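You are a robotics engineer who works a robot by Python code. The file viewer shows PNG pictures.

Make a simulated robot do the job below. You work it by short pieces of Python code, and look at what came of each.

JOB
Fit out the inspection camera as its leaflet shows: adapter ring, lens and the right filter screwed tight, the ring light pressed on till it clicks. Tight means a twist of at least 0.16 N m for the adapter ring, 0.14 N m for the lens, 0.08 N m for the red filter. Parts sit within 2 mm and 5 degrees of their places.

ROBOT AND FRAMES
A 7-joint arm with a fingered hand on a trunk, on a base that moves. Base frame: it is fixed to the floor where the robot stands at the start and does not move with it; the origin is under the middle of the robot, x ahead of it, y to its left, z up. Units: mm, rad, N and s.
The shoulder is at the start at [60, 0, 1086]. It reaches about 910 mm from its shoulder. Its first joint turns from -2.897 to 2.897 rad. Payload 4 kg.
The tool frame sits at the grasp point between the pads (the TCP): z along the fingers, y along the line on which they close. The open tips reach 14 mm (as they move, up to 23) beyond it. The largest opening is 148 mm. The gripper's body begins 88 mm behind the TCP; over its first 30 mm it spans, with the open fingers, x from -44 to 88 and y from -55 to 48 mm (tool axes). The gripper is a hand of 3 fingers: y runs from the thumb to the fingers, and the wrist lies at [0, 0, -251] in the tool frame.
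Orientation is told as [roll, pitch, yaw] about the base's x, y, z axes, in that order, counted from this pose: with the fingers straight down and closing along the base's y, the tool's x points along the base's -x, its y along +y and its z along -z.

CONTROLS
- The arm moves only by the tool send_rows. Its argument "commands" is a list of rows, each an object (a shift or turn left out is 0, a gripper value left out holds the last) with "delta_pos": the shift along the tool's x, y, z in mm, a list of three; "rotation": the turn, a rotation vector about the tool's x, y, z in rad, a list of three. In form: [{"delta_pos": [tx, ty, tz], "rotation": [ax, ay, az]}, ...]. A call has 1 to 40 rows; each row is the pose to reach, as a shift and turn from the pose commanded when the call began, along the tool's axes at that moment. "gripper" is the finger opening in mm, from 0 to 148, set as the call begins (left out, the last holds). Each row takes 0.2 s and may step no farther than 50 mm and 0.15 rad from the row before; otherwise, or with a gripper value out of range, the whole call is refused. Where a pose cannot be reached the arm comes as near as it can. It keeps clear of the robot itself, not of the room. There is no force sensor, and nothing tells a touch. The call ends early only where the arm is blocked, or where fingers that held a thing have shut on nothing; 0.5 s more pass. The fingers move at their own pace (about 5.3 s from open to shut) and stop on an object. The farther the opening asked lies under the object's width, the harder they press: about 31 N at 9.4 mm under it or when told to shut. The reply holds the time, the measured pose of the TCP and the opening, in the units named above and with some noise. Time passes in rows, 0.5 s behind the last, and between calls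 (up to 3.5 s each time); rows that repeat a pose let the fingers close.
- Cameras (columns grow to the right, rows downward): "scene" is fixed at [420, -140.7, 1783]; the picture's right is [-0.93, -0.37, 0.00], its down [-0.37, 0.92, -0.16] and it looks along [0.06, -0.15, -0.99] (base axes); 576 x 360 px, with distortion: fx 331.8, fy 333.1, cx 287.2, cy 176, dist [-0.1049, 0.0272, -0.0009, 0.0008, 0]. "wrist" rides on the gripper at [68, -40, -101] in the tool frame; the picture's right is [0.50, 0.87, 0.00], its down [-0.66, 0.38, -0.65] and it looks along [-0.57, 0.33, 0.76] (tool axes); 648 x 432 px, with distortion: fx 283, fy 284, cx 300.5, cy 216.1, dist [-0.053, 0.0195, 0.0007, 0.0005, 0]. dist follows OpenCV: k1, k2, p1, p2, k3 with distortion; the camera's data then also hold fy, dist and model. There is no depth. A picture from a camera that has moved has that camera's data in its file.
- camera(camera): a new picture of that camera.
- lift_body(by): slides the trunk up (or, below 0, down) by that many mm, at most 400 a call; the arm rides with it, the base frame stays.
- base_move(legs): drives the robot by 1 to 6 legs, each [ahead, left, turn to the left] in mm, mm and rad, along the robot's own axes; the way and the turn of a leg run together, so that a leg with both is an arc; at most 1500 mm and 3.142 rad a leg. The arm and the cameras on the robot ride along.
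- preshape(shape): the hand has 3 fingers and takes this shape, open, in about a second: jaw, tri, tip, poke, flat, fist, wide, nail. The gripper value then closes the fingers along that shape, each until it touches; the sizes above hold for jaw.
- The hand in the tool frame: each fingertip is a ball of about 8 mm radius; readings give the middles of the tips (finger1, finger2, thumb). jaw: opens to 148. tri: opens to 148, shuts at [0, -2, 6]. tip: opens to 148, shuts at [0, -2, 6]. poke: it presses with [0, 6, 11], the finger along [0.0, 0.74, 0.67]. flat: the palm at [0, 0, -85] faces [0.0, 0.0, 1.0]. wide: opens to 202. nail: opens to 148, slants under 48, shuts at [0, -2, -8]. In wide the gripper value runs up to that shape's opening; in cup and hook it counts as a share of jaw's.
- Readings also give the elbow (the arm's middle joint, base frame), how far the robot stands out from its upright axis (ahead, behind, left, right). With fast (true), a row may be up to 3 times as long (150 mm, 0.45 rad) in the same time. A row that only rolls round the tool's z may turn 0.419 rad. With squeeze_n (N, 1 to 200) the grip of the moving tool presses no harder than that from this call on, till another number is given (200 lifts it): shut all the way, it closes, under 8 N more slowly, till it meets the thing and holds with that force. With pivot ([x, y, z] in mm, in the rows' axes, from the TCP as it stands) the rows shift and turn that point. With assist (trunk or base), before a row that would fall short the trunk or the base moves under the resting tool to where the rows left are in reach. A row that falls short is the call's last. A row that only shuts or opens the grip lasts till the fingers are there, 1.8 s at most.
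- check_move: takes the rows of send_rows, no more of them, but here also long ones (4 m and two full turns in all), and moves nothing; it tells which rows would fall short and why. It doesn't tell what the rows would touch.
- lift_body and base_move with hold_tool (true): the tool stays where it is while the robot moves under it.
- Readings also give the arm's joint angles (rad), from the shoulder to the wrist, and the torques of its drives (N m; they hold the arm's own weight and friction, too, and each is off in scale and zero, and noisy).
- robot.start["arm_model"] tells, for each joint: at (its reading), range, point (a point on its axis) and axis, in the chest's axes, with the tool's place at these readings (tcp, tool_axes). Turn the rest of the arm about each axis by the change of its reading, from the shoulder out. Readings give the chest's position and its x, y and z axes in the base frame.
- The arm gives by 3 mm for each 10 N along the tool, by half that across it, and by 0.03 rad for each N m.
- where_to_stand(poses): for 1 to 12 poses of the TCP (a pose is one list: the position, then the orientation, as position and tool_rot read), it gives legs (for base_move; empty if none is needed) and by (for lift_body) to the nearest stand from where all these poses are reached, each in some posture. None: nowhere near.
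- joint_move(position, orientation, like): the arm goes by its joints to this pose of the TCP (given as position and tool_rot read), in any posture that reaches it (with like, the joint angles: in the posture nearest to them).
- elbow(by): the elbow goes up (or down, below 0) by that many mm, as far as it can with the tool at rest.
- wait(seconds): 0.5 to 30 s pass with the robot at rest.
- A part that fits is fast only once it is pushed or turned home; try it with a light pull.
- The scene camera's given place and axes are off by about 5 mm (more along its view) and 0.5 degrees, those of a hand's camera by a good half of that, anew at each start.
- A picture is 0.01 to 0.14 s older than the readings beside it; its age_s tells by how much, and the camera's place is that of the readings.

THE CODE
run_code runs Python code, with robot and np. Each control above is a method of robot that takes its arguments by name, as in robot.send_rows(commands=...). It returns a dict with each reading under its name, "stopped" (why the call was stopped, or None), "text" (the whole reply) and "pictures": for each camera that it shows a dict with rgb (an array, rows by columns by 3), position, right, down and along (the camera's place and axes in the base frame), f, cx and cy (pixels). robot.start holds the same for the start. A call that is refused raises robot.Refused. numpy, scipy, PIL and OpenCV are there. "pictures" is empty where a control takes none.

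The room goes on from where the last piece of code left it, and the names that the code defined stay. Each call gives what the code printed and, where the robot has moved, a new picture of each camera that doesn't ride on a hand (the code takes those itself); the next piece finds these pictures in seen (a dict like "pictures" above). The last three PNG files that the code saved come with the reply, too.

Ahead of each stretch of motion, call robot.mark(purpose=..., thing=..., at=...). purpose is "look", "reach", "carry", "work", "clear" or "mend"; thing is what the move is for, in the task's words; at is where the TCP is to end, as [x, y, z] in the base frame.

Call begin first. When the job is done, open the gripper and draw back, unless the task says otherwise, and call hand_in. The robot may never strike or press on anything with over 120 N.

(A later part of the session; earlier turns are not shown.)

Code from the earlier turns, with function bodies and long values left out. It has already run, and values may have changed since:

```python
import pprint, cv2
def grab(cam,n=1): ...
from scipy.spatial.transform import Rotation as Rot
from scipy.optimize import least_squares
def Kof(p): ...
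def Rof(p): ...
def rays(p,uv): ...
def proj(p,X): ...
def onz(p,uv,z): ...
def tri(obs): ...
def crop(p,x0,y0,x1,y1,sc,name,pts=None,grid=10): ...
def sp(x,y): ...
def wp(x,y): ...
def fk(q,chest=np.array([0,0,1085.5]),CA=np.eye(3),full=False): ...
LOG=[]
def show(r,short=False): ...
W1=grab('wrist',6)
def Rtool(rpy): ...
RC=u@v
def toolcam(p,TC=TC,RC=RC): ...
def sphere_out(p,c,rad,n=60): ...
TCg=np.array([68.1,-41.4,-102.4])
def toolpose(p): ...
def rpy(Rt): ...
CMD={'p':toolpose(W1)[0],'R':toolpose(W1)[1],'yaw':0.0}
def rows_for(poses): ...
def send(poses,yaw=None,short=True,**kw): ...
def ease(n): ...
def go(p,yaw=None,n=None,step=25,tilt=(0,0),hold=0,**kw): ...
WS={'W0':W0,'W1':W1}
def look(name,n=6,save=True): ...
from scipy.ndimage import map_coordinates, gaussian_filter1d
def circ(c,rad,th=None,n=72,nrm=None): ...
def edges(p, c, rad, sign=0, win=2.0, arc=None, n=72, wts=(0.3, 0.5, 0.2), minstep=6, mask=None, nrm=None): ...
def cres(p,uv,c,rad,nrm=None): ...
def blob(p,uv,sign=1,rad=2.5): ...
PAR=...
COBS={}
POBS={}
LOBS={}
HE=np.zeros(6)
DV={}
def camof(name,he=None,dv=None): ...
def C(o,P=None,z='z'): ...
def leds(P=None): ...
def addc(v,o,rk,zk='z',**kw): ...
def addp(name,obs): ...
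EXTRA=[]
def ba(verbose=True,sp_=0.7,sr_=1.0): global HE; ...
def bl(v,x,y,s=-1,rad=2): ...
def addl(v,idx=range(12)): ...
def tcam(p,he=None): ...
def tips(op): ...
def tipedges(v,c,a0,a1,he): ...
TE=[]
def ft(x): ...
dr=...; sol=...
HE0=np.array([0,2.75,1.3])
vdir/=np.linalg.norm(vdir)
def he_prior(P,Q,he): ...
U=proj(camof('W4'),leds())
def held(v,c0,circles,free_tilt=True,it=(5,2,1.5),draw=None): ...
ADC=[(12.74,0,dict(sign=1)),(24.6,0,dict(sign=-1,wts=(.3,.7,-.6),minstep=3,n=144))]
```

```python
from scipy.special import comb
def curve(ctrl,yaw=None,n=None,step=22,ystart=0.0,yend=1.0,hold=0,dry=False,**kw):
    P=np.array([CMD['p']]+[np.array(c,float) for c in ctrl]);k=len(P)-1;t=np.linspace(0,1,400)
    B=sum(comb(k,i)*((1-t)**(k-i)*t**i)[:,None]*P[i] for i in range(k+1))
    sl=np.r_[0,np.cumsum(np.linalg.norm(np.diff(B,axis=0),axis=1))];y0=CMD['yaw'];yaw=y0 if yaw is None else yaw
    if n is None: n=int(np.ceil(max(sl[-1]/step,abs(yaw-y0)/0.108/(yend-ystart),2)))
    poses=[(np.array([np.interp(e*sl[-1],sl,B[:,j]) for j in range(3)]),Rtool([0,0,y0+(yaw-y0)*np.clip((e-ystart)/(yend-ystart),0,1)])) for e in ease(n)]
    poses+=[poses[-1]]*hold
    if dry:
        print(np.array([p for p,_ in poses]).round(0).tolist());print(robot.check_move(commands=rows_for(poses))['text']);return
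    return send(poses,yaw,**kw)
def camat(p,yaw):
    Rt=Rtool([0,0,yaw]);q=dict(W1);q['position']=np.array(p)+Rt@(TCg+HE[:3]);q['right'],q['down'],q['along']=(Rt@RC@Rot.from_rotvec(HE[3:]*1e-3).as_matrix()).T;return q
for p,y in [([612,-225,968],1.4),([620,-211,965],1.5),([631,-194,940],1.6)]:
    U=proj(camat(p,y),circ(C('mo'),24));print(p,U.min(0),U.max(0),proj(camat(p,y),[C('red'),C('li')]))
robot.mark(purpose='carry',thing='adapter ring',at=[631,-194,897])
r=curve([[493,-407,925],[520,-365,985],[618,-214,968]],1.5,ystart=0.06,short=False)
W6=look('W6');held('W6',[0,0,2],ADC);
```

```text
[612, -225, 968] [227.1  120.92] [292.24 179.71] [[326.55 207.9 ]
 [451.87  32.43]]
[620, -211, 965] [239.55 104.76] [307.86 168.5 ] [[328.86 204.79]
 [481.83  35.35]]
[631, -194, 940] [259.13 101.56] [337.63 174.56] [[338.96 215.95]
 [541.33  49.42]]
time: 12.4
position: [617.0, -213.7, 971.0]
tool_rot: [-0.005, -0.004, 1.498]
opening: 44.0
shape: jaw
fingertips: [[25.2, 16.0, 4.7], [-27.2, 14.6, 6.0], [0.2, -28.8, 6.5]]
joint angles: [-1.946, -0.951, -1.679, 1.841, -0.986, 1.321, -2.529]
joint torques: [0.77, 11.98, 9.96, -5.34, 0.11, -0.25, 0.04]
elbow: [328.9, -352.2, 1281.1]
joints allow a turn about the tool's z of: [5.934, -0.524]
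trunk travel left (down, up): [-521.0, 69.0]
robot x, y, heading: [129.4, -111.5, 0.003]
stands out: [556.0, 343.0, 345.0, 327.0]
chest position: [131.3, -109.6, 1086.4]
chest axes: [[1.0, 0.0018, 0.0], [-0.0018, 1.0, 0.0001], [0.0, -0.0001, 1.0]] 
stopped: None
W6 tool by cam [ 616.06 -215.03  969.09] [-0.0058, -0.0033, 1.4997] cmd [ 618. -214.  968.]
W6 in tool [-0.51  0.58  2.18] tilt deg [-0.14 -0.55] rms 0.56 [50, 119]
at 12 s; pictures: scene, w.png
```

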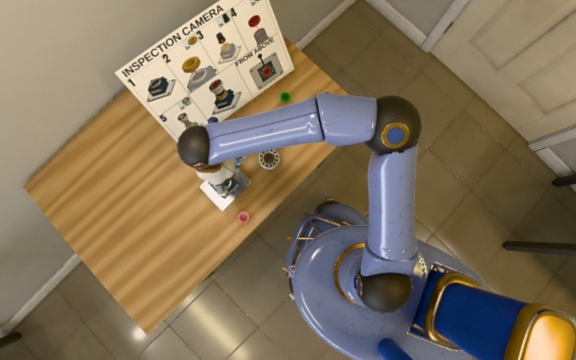

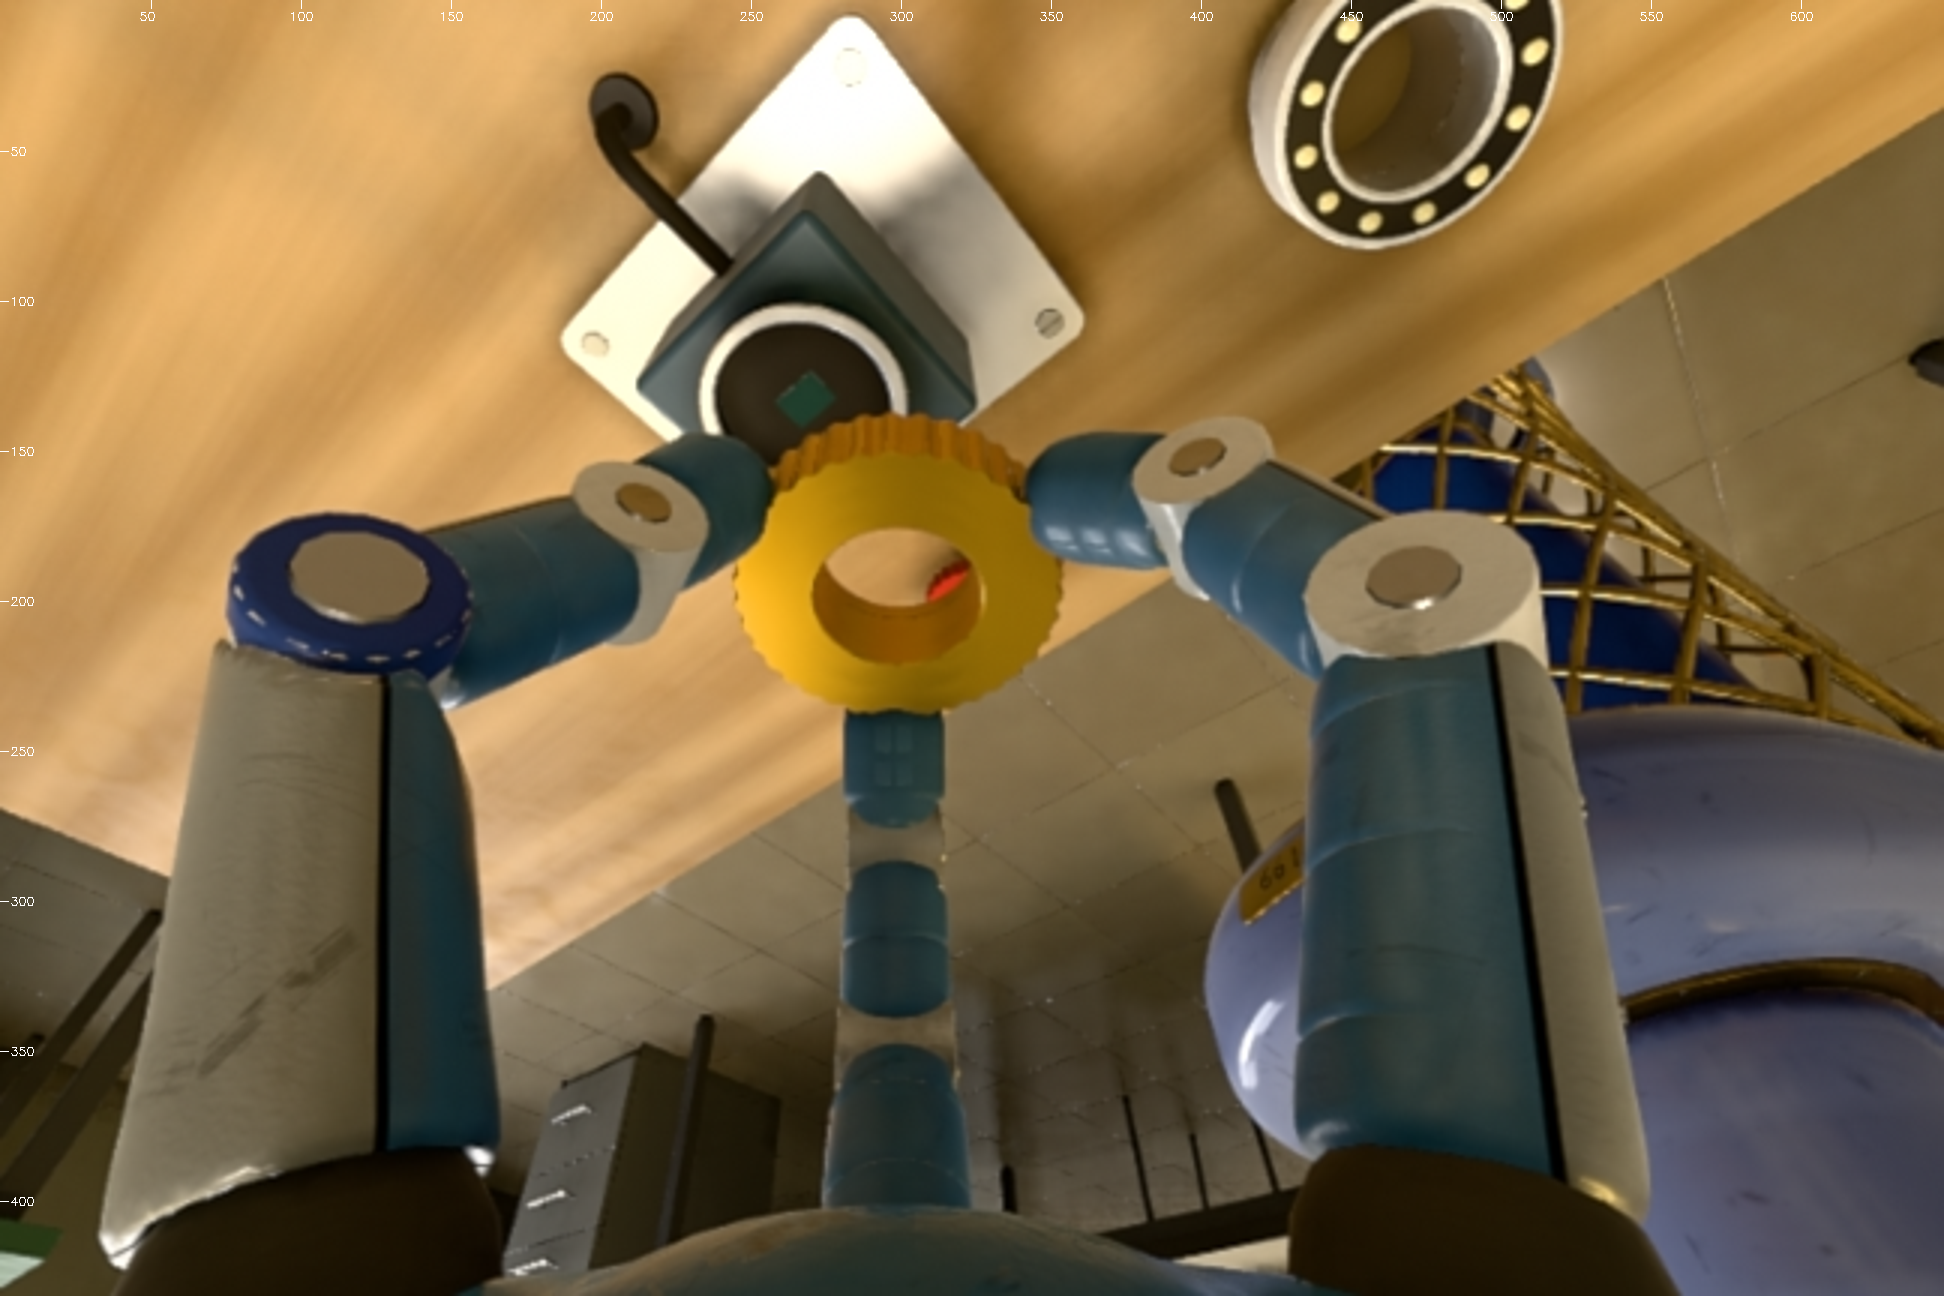

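```python
def polymask(polys):
    m=np.zeros((432,648),np.uint8)
    for P in polys: cv2.fillPoly(m,[np.round(np.array(P)/3).astype(np.int32)],1)
    return m.astype(bool)
MAD=polymask([[(0,1296),(0,500),(560,440),(640,425),(750,420),(800,415),(850,402),(940,400),(1020,420),(1270,400),(1560,500),(1700,1296)]])
PAR['mo.ro']=24.
PAR.pop('red.ro',None)
addc('W6','mo','ri',sign=1,win=6,mask=MAD,minstep=25);addc('W6','li','ri',sign=1,win=5,minstep=20);POBS[('W6','s2')]=np.array(wp(850.5,66))
ba(False)
for it in range(2):
    addc('W6','mo','ri',sign=1,win=1.5,mask=MAD,minstep=25);addc('W6','mo','ro',sign=-1,win=1.5,mask=MAD,minstep=25);addc('W6','li','ri',sign=1,win=1.5,minstep=20)
    U=proj(camof('W6'),leds());addl('W6',[i for i in range(12) if U[i,1]>8])
    addc('W2','mo','ro',sign=-1,win=1.2,minstep=12);addc('W2','mo','ri',sign=1,win=1.2,minstep=12)
    addc('W3','mo','ri',sign=1,win=1.2,minstep=25)
    ba(it==1)
q=camof('W6')
crop(q,180,0,370,160,8,'a.png',[proj(q,circ(C('mo'),PAR['mo.ri'])),proj(q,circ(C('mo'),PAR['mo.ro'])),proj(q,circ(C('s2'),4,n=20))]);
print(onz(q,[wp(1049,322),wp(595,343),wp(850.5,66)],PAR['s2.z']))
held('W6',[0,0,2],[(12.74,0,dict(sign=0)),ADC[1]],draw='b.png');
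```

```text
cost 244.7 n 1665
HE [-0.29  2.62  1.28 -0.15  4.13  1.88] sd [0.56 0.48 0.83 1.16 1.37 2.08]
ad.x 494.66(0.63); ad.y -407.67(0.61); ad.z 837.24(1.00); ad.ri 12.76(0.05); ad.ro 24.64(0.08); li.x 540.54(0.57); li.y -308.38(0.61); li.z 862.62(0.97); li.ri 16.64(0.04); li.rl 22.96(0.06); li.ph -224.69(0.26); li.dl 1.60(0.05); mo.x 632.04(0.68); mo.y -195.42(0.76); mo.z 881.13(1.04); mo.ri 20.84(0.07); red.x 545.97(1.29); red.y -128.58(1.87); red.z 832.62(1.88); red.ri 11.30(0.12); s2.x 650.37(0.71); s2.y -258.13(0.80); s2.z 830.23(1.09); s3.x 616.69(2.27); s3.y -131.44(2.83); s3.z 828.07(2.57); mo.ro 24.75(0.09)
W0 [-0.38 -0.   -0.4  -0.33  0.02 -0.48] [ 157.01 -363.41 1133.38]
W1 [-0.2   0.56 -0.19 -1.    0.23  1.31] [ 290.77 -472.84 1133.29]
W2 [-0.48  0.49  0.09  0.51  0.84 -1.36] [ 454.3  -421.8   984.46]
W3 [ 1.24 -1.93 -0.22  0.88 -0.33 -0.62] [ 493.71 -411.64  882.24]
W4 [ 0.34 -0.13  0.55  0.86 -0.52  0.17] [ 494.39 -408.75  840.24]
W6 [-0.24  0.29  0.19 -0.05 -0.77  1.17] [ 615.82 -214.74  969.28]
big: [(('W2', 's2'), 2.2), (('W3', 's2'), 2.2), (('W6', 's2'), 2.2), (('dv', 'W3'), 1.4)]
[[ 574.9  -226.37  830.23]
 [ 689.34 -164.18  830.23]
 [ 650.1  -257.73  830.23]]
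W6 in tool [-1.19  0.66  2.51] tilt deg [-0.1  -0.81] rms 0.55 [69, 121]
at 12 s; pictures: a.png, b.png
```

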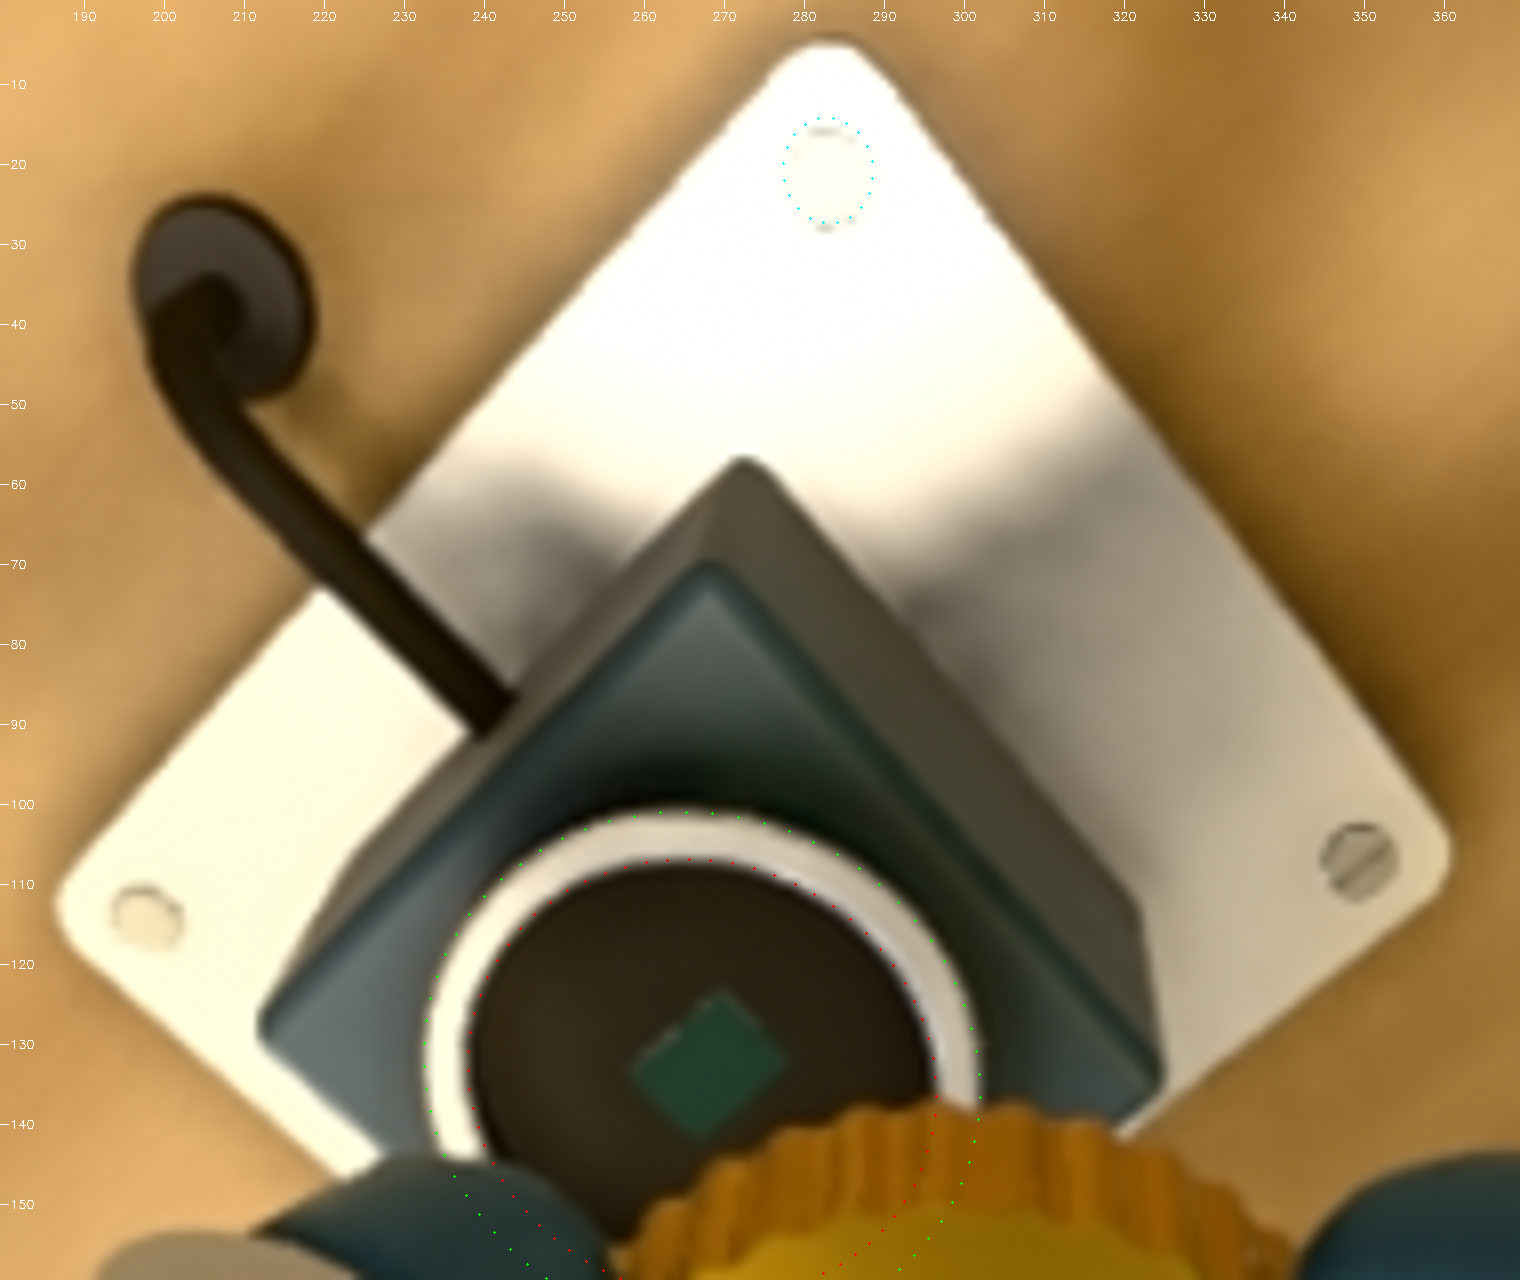

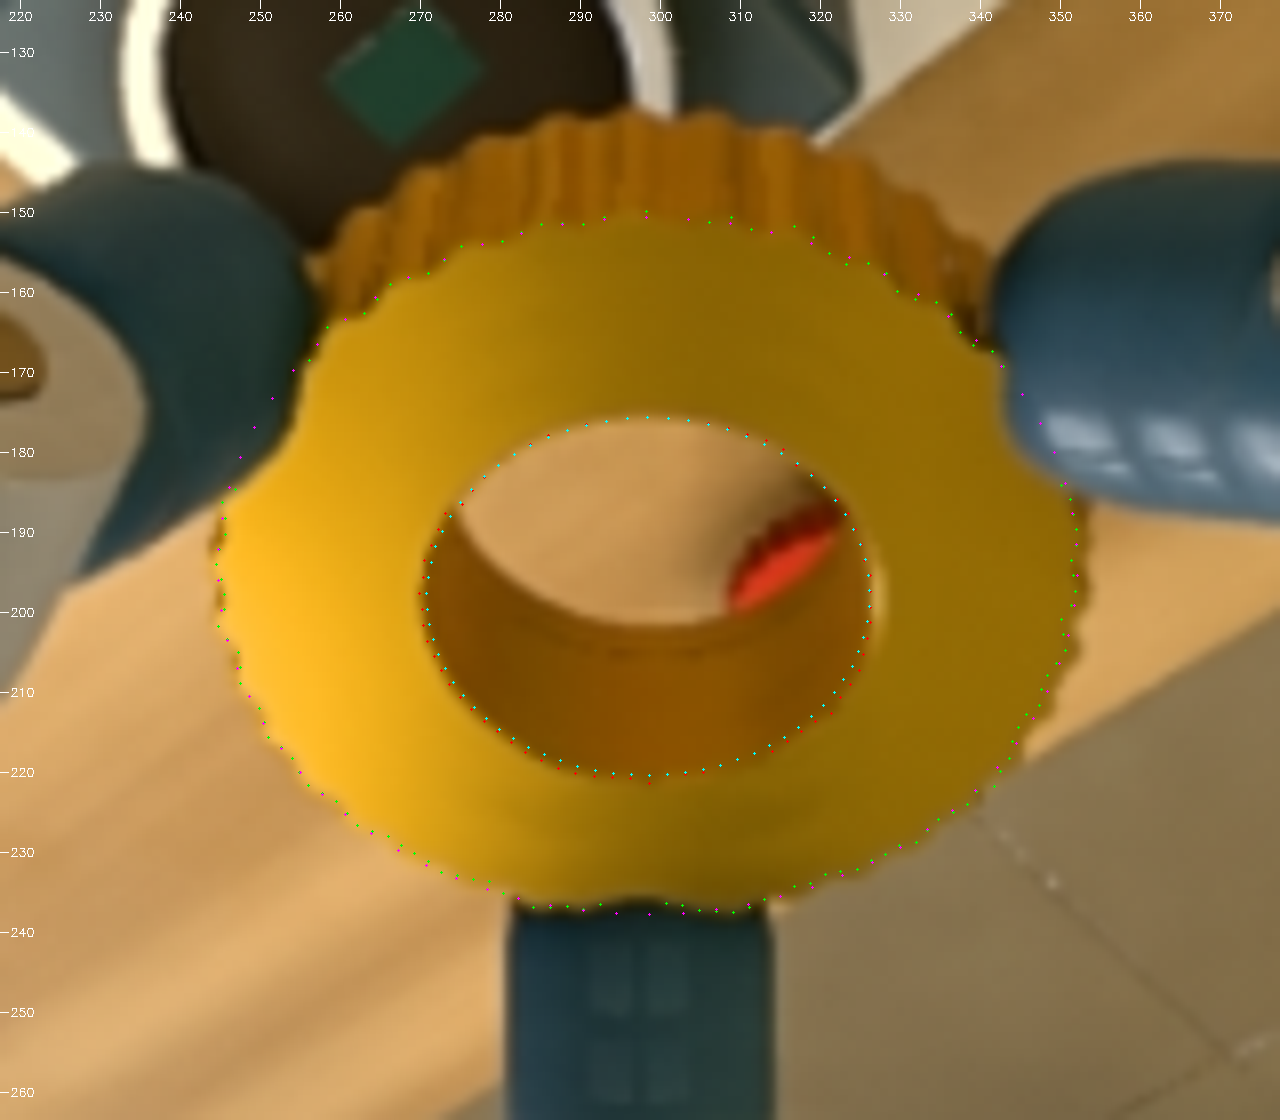

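```python
for k in [k for k in POBS if k[1]=='s2' and k[0]!='W6']: del POBS[k]
held('W6',[0,0,2],[(12.74,0,dict(sign=0))],free_tilt=False)
r=curve([[629,-200,950],[632.5,-195.0,930],[632.5,-195.0,903.5]],1.75,n=7,short=False)
W7=look('W7');held('W7',[0,0,2],[(12.74,0,dict(sign=0))],free_tilt=False)
q=camof('W7')
crop(q,180,20,420,250,6,'a.png',[proj(q,circ(C('mo'),PAR['mo.ri'])),proj(q,circ(C('mo'),PAR['mo.ro'])),proj(q,circ(C('s2'),4,n=20)),proj(q,circ([574.9,-226.37,830.23],4,n=20)),proj(q,circ([689.34,-164.18,830.23],4,n=20))]);
```

```text
W6 in tool [ 0.13 -0.11  0.23] tilt deg [-0. -0.] rms 0.31 [70]
time: 14.3
position: [634.4, -196.3, 901.6]
tool_rot: [-0.002, 0.005, 1.749]
opening: 44.0
shape: jaw
fingertips: [[25.2, 16.0, 4.7], [-27.2, 14.6, 6.0], [0.2, -28.8, 6.5]]
joint angles: [-2.059, -1.075, -1.785, 1.854, -1.136, 1.25, -2.67]
joint torques: [0.75, 13.46, 10.26, -4.1, 0.07, -0.19, 0.04]
elbow: [364.8, -358.5, 1242.6]
joints allow a turn about the tool's z of: [6.109, -0.349]
trunk travel left (down, up): [-521.0, 69.0]
robot x, y, heading: [129.4, -111.5, 0.003]
stands out: [575.0, 343.0, 346.0, 330.0]
chest position: [131.5, -109.4, 1086.4]
chest axes: [[1.0, 0.0018, -0.0002], [-0.0018, 1.0, -0.0001], [0.0002, 0.0001, 1.0]] 
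stopped: None
W7 tool by cam [ 633.39 -198.05  902.11] [-0.0039, 0.0018, 1.7494] cmd [ 632.5 -195.   903.5]
W7 in tool [-0.57  0.37  1.59] tilt deg [-0.  0.] rms 0.15 [72]
at 14 s; pictures: scene, w.png, a.png
```

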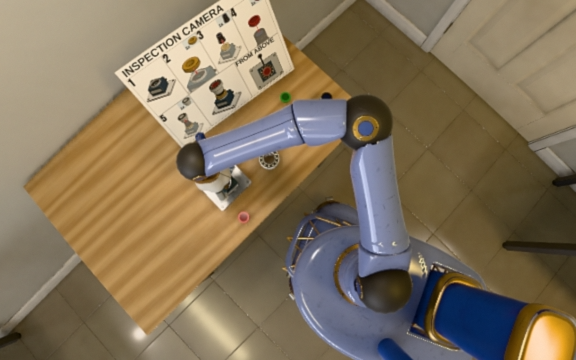

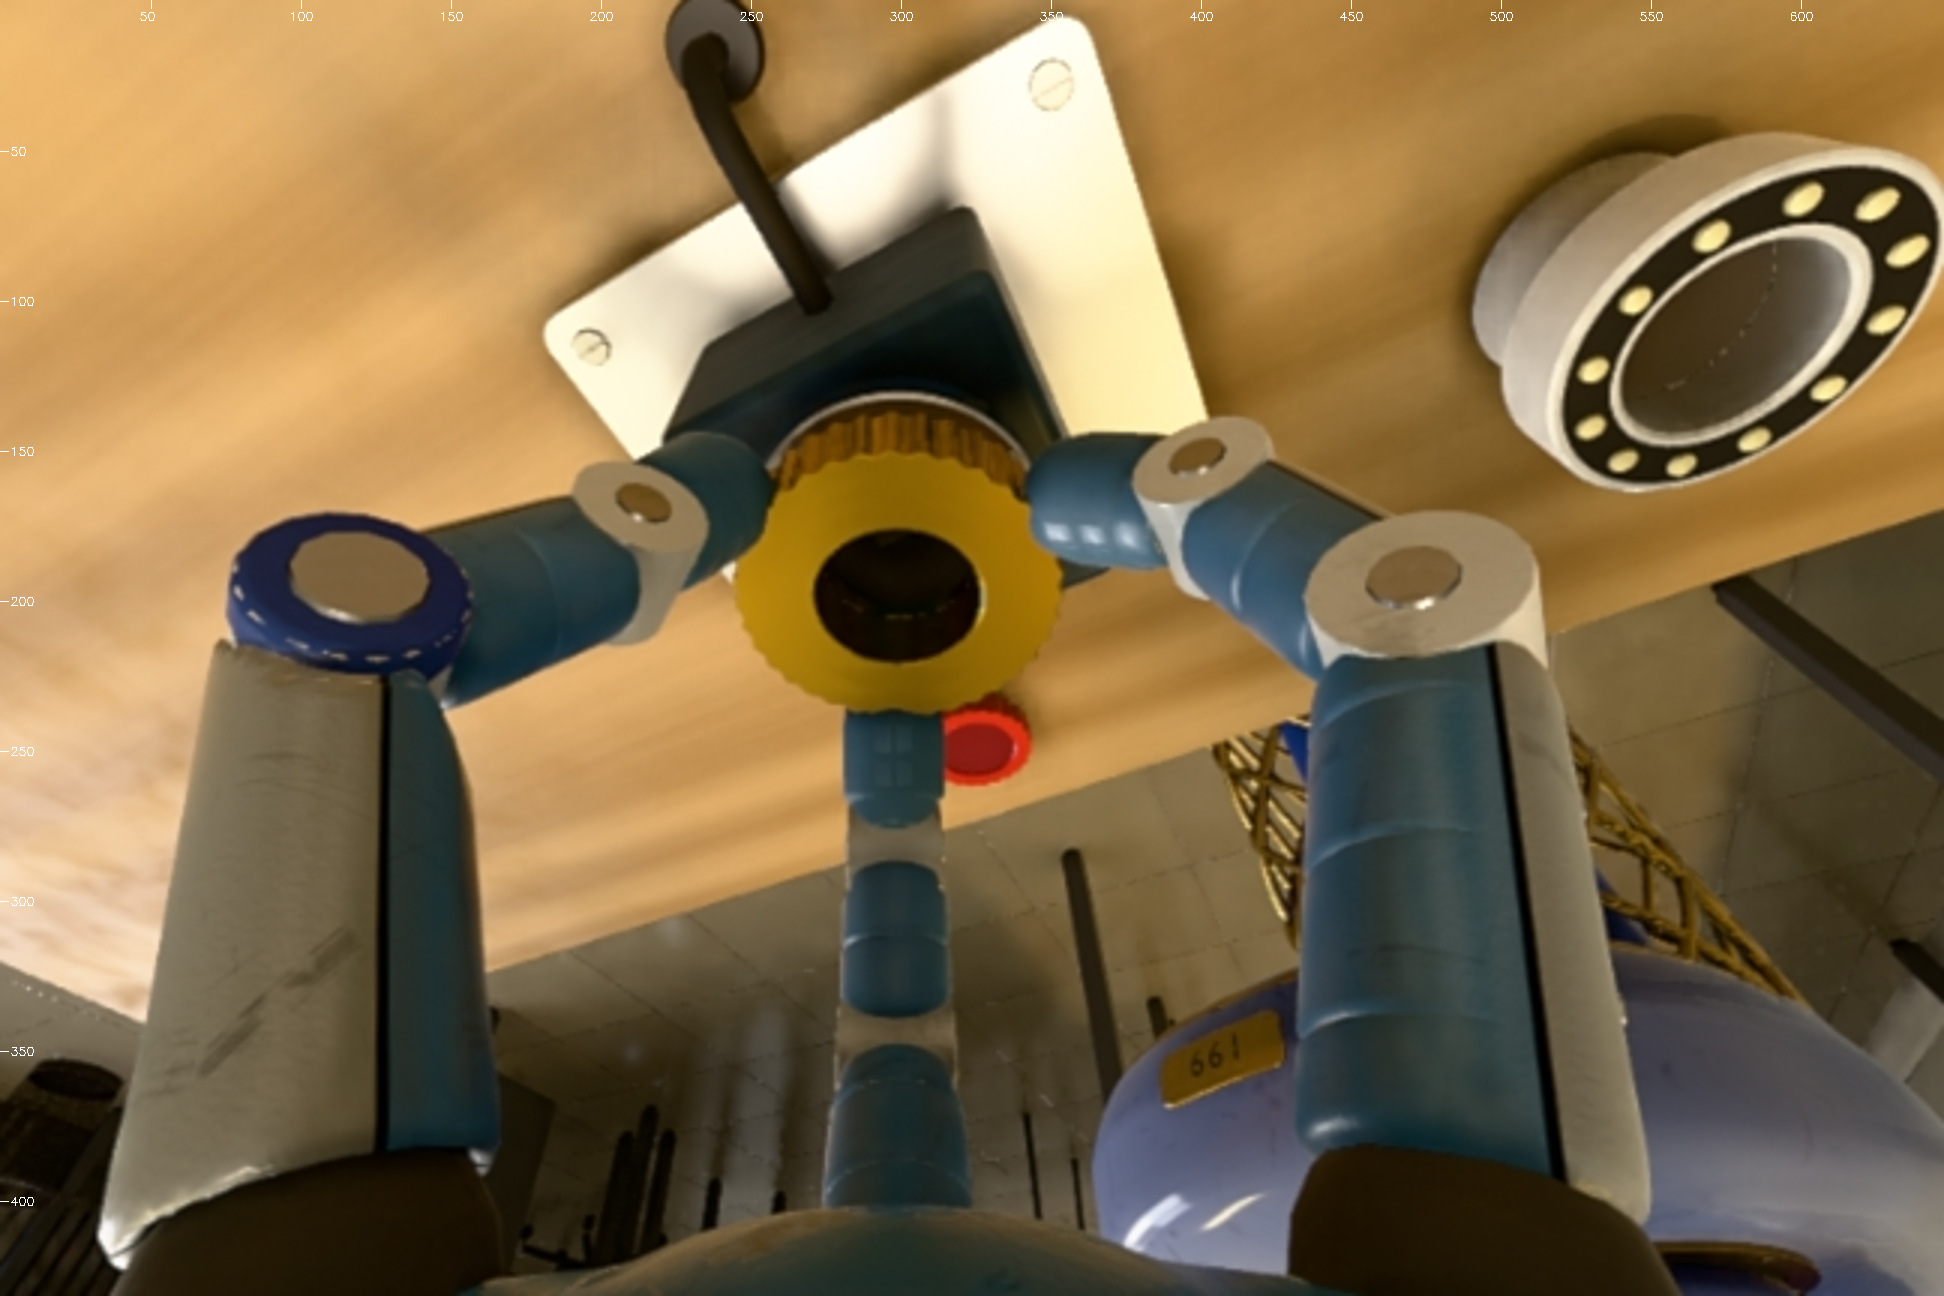

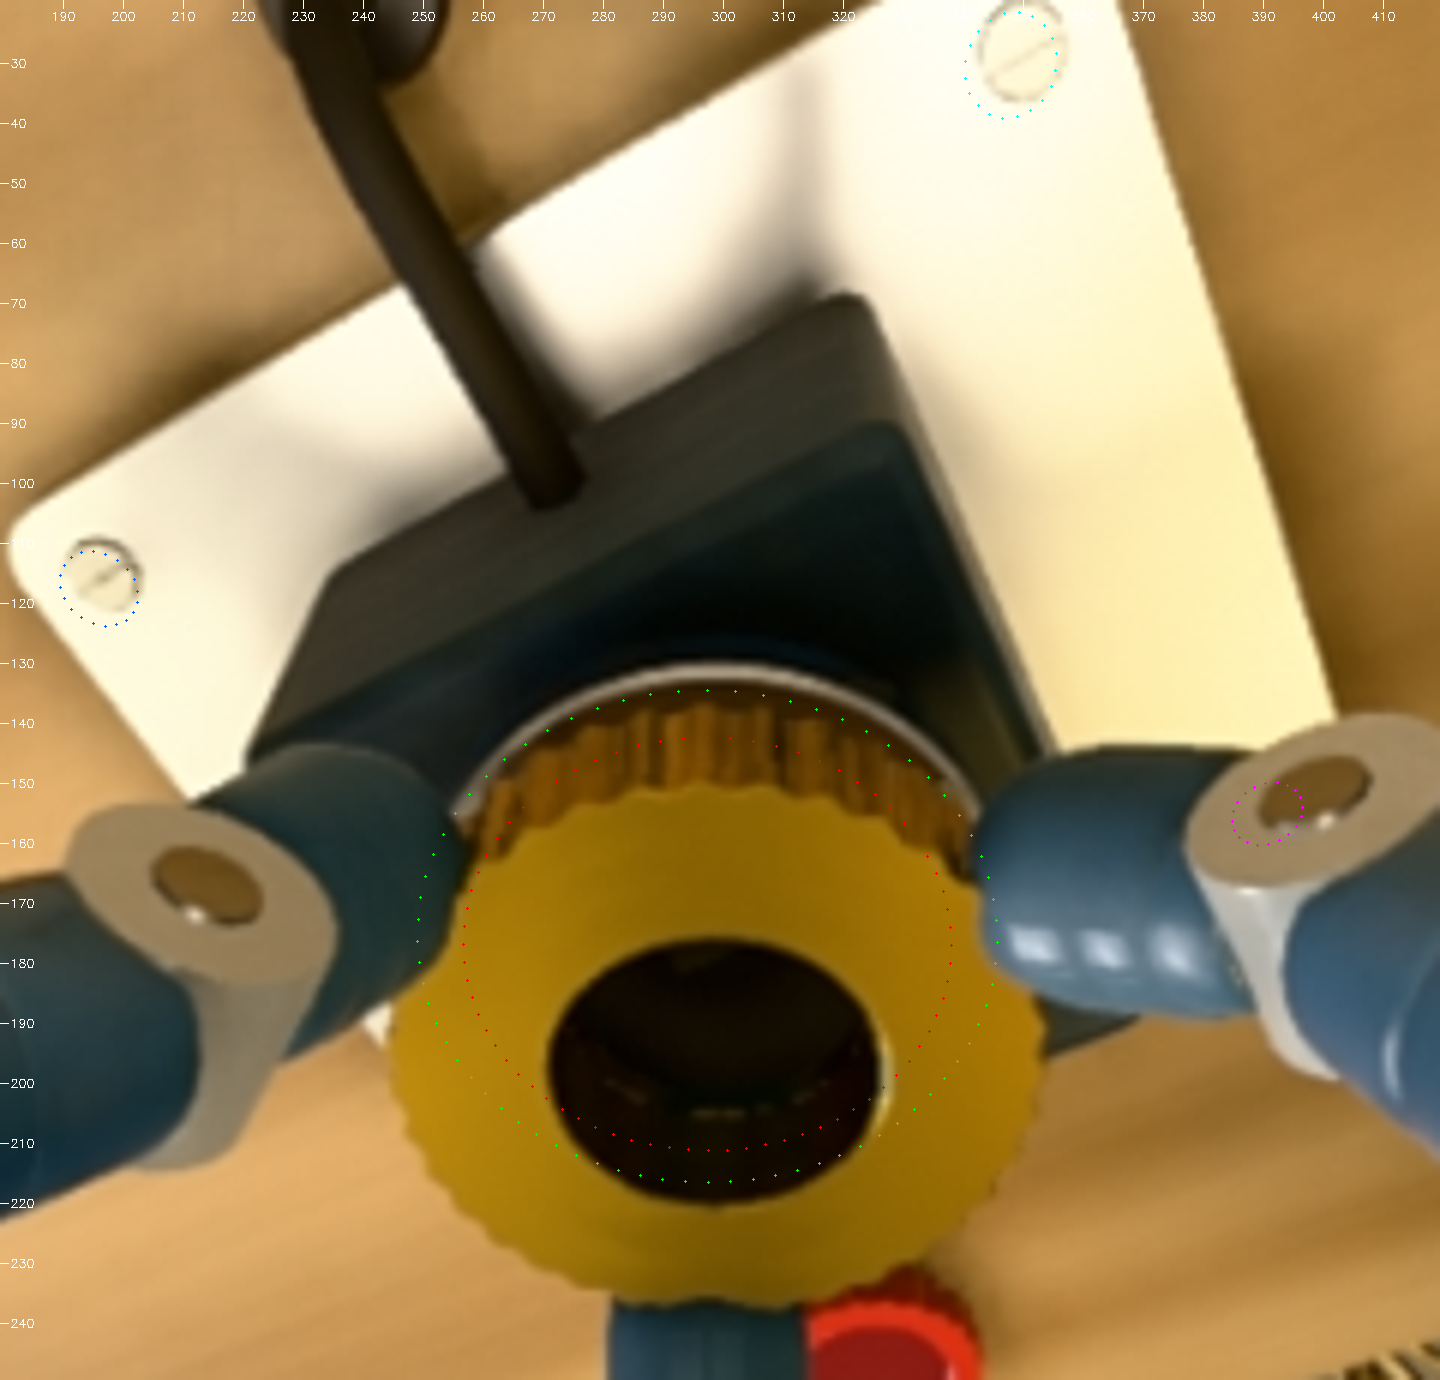

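```python
def cp(x0,y0,sc,x,y): return np.array([x0+(x+.5)/sc-.5,y0+(y+.5)/sc-.5])
POBS[('W7','s2')]=np.array(wp(1051.5,84.5))
addp('s4',{'W6':cp(180,0,8,147,920),'W7':cp(180,20,6,102,578)})
def readings(P,Q,he):
    return np.concatenate([(Q[v]['tool'][0]-np.array(WS[v]['log']['position']))/1.0 for v in Q if 'log' in WS[v]]+[[(P['s2.z']-P['s4.z'])/.1]])
EXTRA[:]=[he_prior,readings]
addc('W7','mo','ro',sign=-1,win=6,arc=(0,45),minstep=20);addc('W7','li','ri',sign=1,win=5,minstep=20)
ba(False,sp_=1.0,sr_=1.5)
addc('W7','mo','ro',sign=-1,win=1.5,arc=(0,48),minstep=20);addc('W7','li','ri',sign=1,win=1.5,minstep=20);addl('W7')
m=np.zeros((432,648),bool);m[:,:318]=True
addc('W7','red','ri',sign=1,win=3,wts=(1,0,0),mask=m)
ba(sp_=1.0,sr_=1.5)
def rel(v,X):
    tp,Rt=camof(v)['tool'];return Rt.T@(np.array(X)-tp)
print('mount in tool',rel('W7',C('mo')),rpy(camof('W7')['tool'][1])*1000)
xa=held('W7',[0,0,2],[(12.74,0,dict(sign=0))],free_tilt=False)
tp,Rt=camof('W7')['tool'];print('adapter top',tp+Rt@xa[:3],'mount',C('mo'))
```

```text
cost 258.1 n 1851
HE [-0.55  2.78  1.5  -0.79  3.7   2.79] sd [0.55 0.47 0.84 1.15 1.51 2.03]
ad.x 494.79(0.57); ad.y -407.40(0.56); ad.z 837.27(0.98); ad.ri 12.76(0.05); ad.ro 24.63(0.08); li.x 540.86(0.47); li.y -308.14(0.52); li.z 862.68(0.93); li.ri 16.70(0.04); li.rl 22.91(0.05); li.ph -224.75(0.26); li.dl 1.56(0.04); mo.x 632.50(0.59); mo.y -195.39(0.66); mo.z 881.30(0.98); mo.ri 20.81(0.07); red.x 546.41(0.61); red.y -128.43(0.65); red.z 833.01(1.03); red.ri 11.38(0.09); s2.x 650.43(0.60); s2.y -257.60(0.68); s2.z 831.17(1.36); s3.x 617.45(2.26); s3.y -131.16(2.81); s3.z 828.10(2.55); mo.ro 24.76(0.08); s4.x 689.42(0.73); s4.y -163.79(0.94); s4.z 831.17(1.36)
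W0 [-0.69  0.38 -0.49 -0.33 -0.3  -0.75] [ 156.7  -363.03 1133.3 ]
W1 [-0.62  0.85 -0.07 -1.18  0.19  0.86] [ 290.35 -472.55 1133.41]
W2 [-0.77  0.6   0.32  0.45  1.17 -2.2 ] [ 454.02 -421.68  984.69]
W3 [ 1.   -1.81 -0.08  0.77 -0.6  -1.55] [ 493.47 -411.51  882.39]
W4 [ 0.2   0.02  0.64  1.37 -0.69  0.02] [ 494.25 -408.59  840.33]
W6 [ 0.38 -0.03  0.41  0.81 -0.17  1.41] [ 616.45 -215.06  969.5 ]
W7 [ 0.03  1.91  0.31 -1.65 -0.88  2.39] [ 633.42 -196.14  902.42]
big: []
mount in tool [-0.98  0.86 21.12] [  -4.5     3.6  1751.78]
W7 in tool [-0.91  0.52  1.75] tilt deg [-0.  0.] rms 0.15 [72]
adapter top [ 632.75 -195.35  900.67] mount [ 632.5  -195.39  881.3 ]
at 14 s; pictures: none, as the robot has not moved
```

```python
def Jac(r):
    pos,Rt,P,A=fk(r['joint angles'],full=True)
    return np.c_[np.cross(A,pos-P)/1000,A]
def force(r,r0):
    J=Jac(r);d=np.array(r['joint torques'])-np.array(r0['joint torques']);w=1/np.array([.2,.2,.2,.2,.05,.06,.04])
    F=np.linalg.lstsq(np.r_[J*w[:,None],np.c_[np.zeros((2,3)),np.eye(2)/0.15,np.zeros(2)]],np.r_[d*w,0,0],rcond=None)[0]
    print('  dtau',d,' push on world F',F[:3],'M',F[3:]);return F
rb=r
r=go(CMD['p']+[-0.2,0,-5.5],n=4,tilt=(0.002,-0.002));force(r,rb)
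W8=look('W8');held('W8',[0,0,2],[(12.74,0,dict(sign=0))],free_tilt=False)
def track(v,ref,pts,half=7):
    # carry known points from a reference view by patch matching on their horizontal plane
    q=camof(v);q0=camof(ref)
    for name in pts:
        c=C(name);g=np.arange(-half-4,half+4.01,.2);xs,ys=np.meshgrid(g,g);P=c+np.c_[xs.ravel(),ys.ravel(),0*xs.ravel()]
        def patch(q):
            U=proj(q,P);return map_coordinates(q['rgb'].astype(np.float32).mean(2),[U[:,1],U[:,0]],order=3).reshape(xs.shape)
        A=patch(q0)[20:-20,20:-20];B=patch(q);m=cv2.matchTemplate(B,A,cv2.TM_CCOEFF_NORMED);j,i=np.unravel_index(m.argmax(),m.shape)
        if m.max()>.6: POBS[(v,name)]=proj(q,c+[(i-20)*.2,(j-20)*.2,0])[0]
        else: print('lost',name,m.max())
def locate(v,verbose=True):
    def f(dv):
        q=camof(v,None,dv);R=[dv/np.array([1,1,1,1.5,1.5,1.5]),(q['tool'][0]-np.array(WS[v]['log']['position']))]
        for (w,o,rk,zk),uv in COBS.items():
            if w==v: R.append(cres(q,uv,C(o,None,zk),PAR[o+'.'+rk])/0.2*min(1,np.sqrt(8/len(uv))))
        for (w,o),uv in POBS.items():
            if w==v: R.append((proj(q,C(o))[0]-uv)/.25)
        if v in LOBS: R.append((proj(q,leds()[LOBS[v][0]])-LOBS[v][1]).ravel()/.25)
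        return np.concatenate(R)
    sol=least_squares(f,DV.get(v,np.zeros(6)),loss='soft_l1',f_scale=2);DV[v]=sol.x
    tp,Rt=camof(v)['tool']
    if verbose: print(v,'tool',tp,'rpy mrad',rpy(Rt)*1000,'cost',round(sol.cost,1),'sd',np.sqrt(np.diag(np.linalg.inv(sol.jac.T@sol.jac)))[:3])
    return tp,Rt
v='W8'
addc(v,'li','ri',sign=1,win=6,minstep=20);track(v,'W7',['s2','s4']);locate(v,False);addc(v,'li','ri',sign=1,win=1.5,minstep=20);addl(v);locate(v);
```

```text
t 15.5 pos [633.8, -194.7, 897.5] rot [-0.002, 0.003, 1.749] open 44.0 tq [1.79, 12.86, 9.49, -4.9, -0.31, 0.1, 0.03] q7 -2.665 stop None
  dtau [ 1.04 -0.6  -0.77 -0.8  -0.38  0.29 -0.01]  push on world F [ 0.77 -2.41 -1.49] M [0.14 0.14 0.  ]
W8 tool by cam [ 633.21 -197.9   897.03] [-0.0043, 0.0013, 1.7496] cmd [ 632.3 -195.   898. ]
W8 in tool [-0.86  0.52  1.65] tilt deg [-0. -0.] rms 0.15 [72]
W8 tool [ 632.86 -195.88  897.79] rpy mrad [  -4.22    1.33 1750.74] cost 42.4 sd [0.11 0.1  0.14]
at 16 s; pictures: scene, w.png
```

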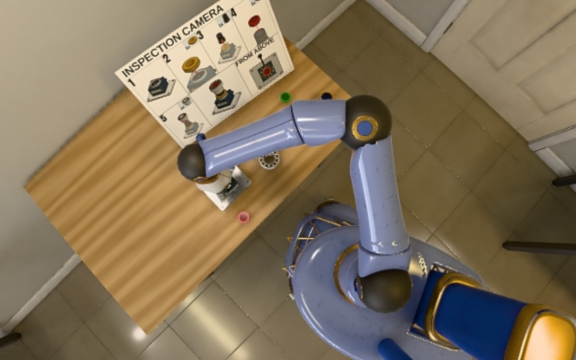

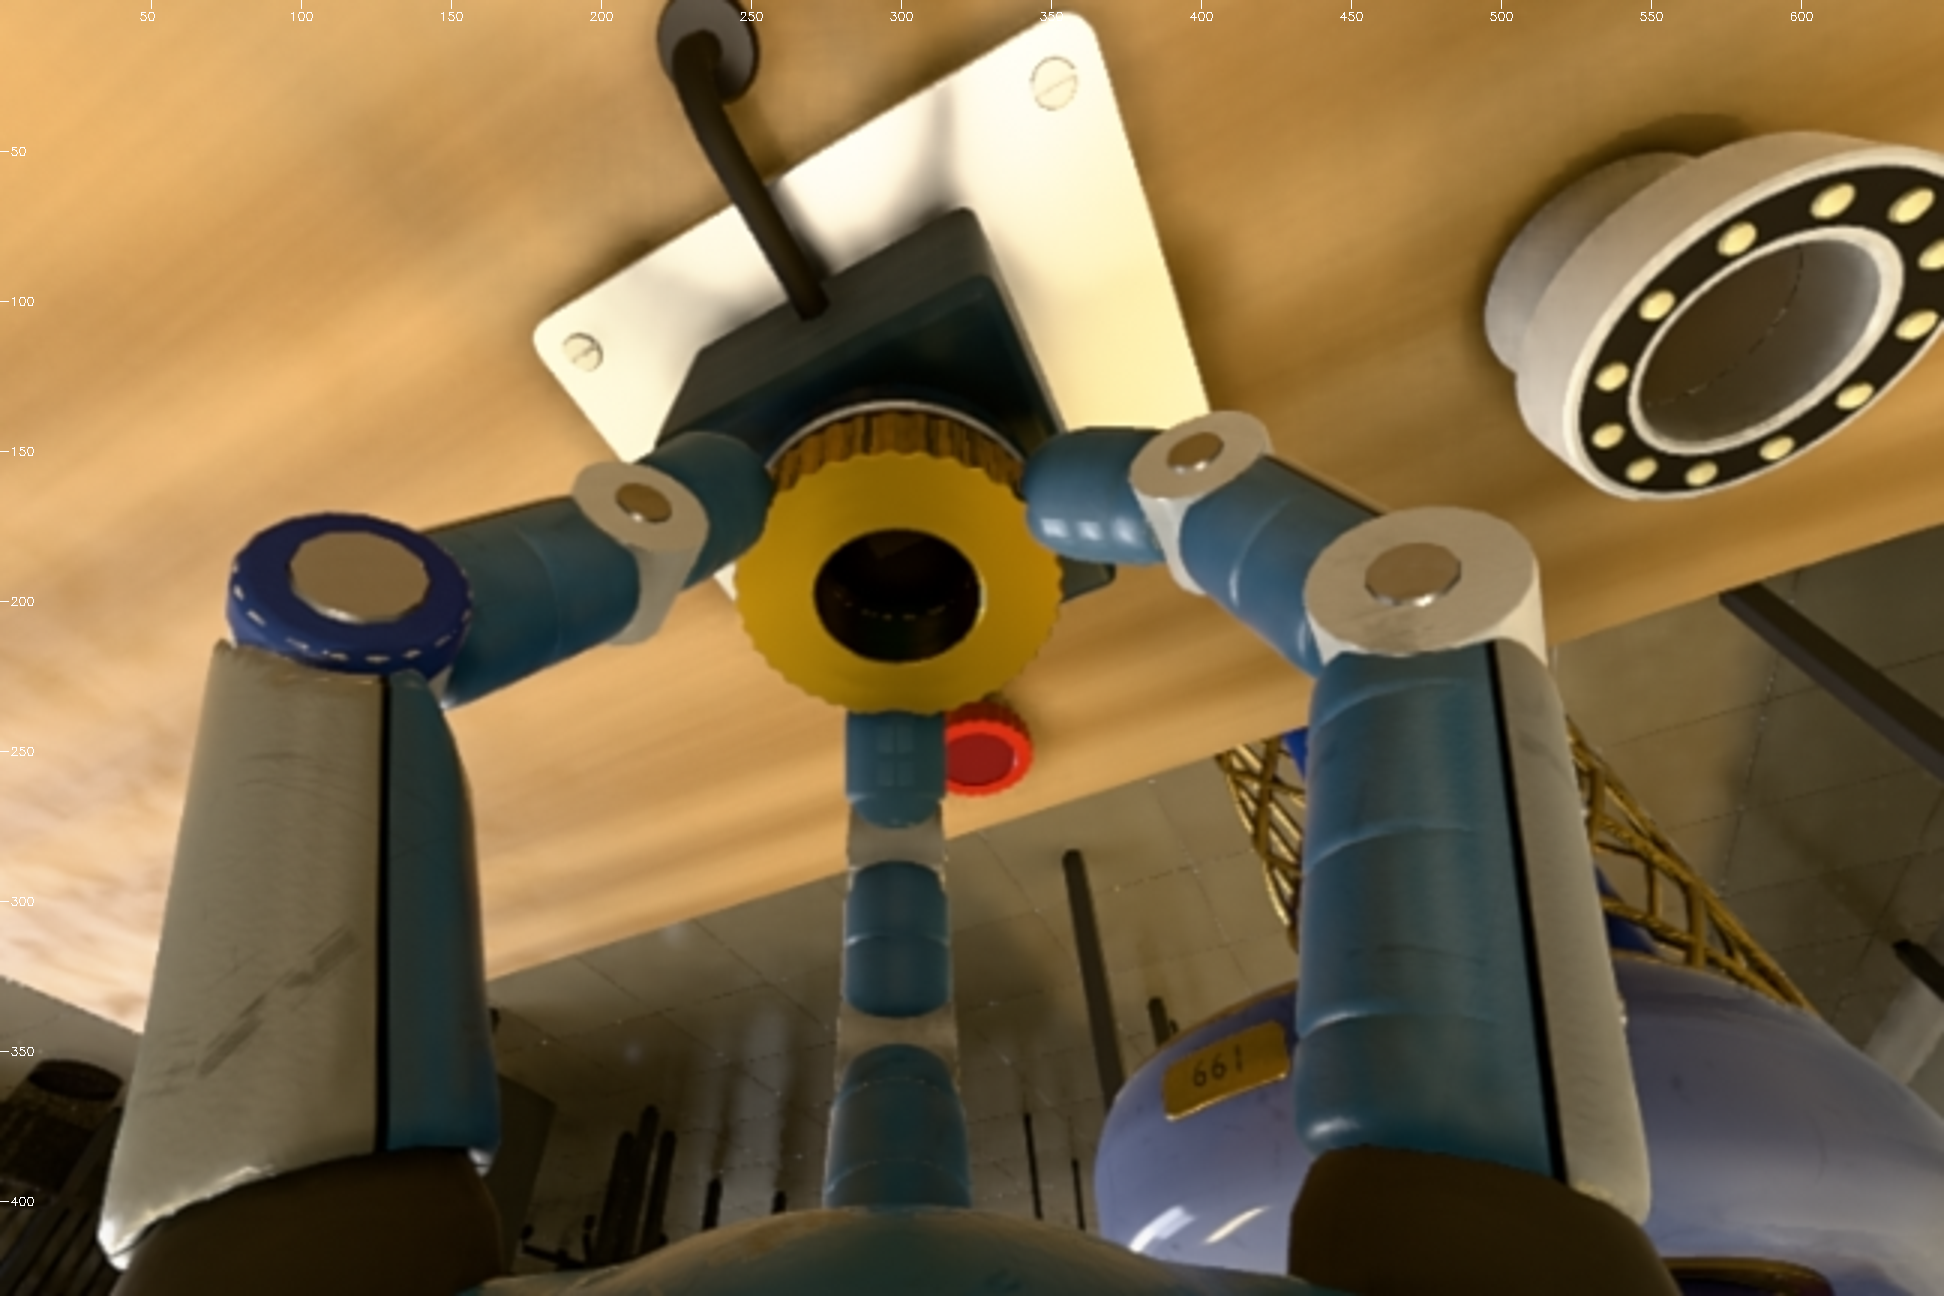

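```python
def turn(ang,dz=0,dxy=(0,0),rate=0.26,piv=(0,0),**kw):
    # ang>0: clockwise seen from above (about +z of the tool)
    n=max(2,int(np.ceil(abs(ang)/rate)));pv=np.array([piv[0],piv[1],0.]);c=CMD['p']+CMD['R']@pv;poses=[]
    for e in np.arange(1,n+1)/n:
        R=CMD['R']@Rot.from_rotvec([0,0,ang*e]).as_matrix();poses.append((c+np.array([dxy[0],dxy[1],dz])*e-R@pv,R))
    rows=rows_for(poses)
    for i,row in enumerate(rows): row['rotation']=[0,0,ang*(i+1)/n]
    r=robot.send_rows(commands=rows,**kw)
    CMD['p'],CMD['R']=poses[-1];CMD['yaw']-=ang;show(r,True);LOG[-1]['cmd']=(CMD['p'].copy(),CMD['R'].copy())
    T=np.array(r['fingertips']);print('  tips ang',np.round(np.degrees(np.arctan2(T[:,1],T[:,0]))-[30,150,-90],1),'rad',np.hypot(T[:,0],T[:,1]),'z',T[:,2])
    if r['stopped']: print(r['text'])
    return r
robot.mark(purpose='work',thing='adapter ring',at=[632.5,-195.4,894.5])
try:
    r=turn(1.4,dz=-1.2,gripper=0,squeeze_n=8)
except robot.Refused as e:
    print(e); r=turn(1.4,dz=-1.2,rate=0.14,gripper=0,squeeze_n=8)
force(r,rb)
look('W9');held('W9',[0,0,2],[(12.74,0,dict(sign=0))]);
```

```text
t 17.4 pos [633.9, -196.3, 896.7] rot [0.0, -0.003, 0.351] open 43.8 tq [-0.08, 13.12, 9.1, -6.16, 0.08, -0.44, 0.06] q7 -1.381 stop None
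  tips ang [-1.8 -1.5  0.4] rad [30.87 32.5  28.8 ] z [5.9 6.3 6.5]
  dtau [-0.83 -0.34 -1.16 -2.06  0.01 -0.25  0.02]  push on world F [ 3.85 -0.61 -1.31] M [ 0.19  0.62 -0.07]
W9 tool by cam [ 631.58 -196.    896.62] [0.0019, -0.0036, 0.3511] cmd [ 632.3 -195.   896.8]
W9 in tool [-0.31  1.05  2.1 ] tilt deg [-0.42 -0.3 ] rms 0.12 [72]
at 17 s; pictures: scene, w.png
```

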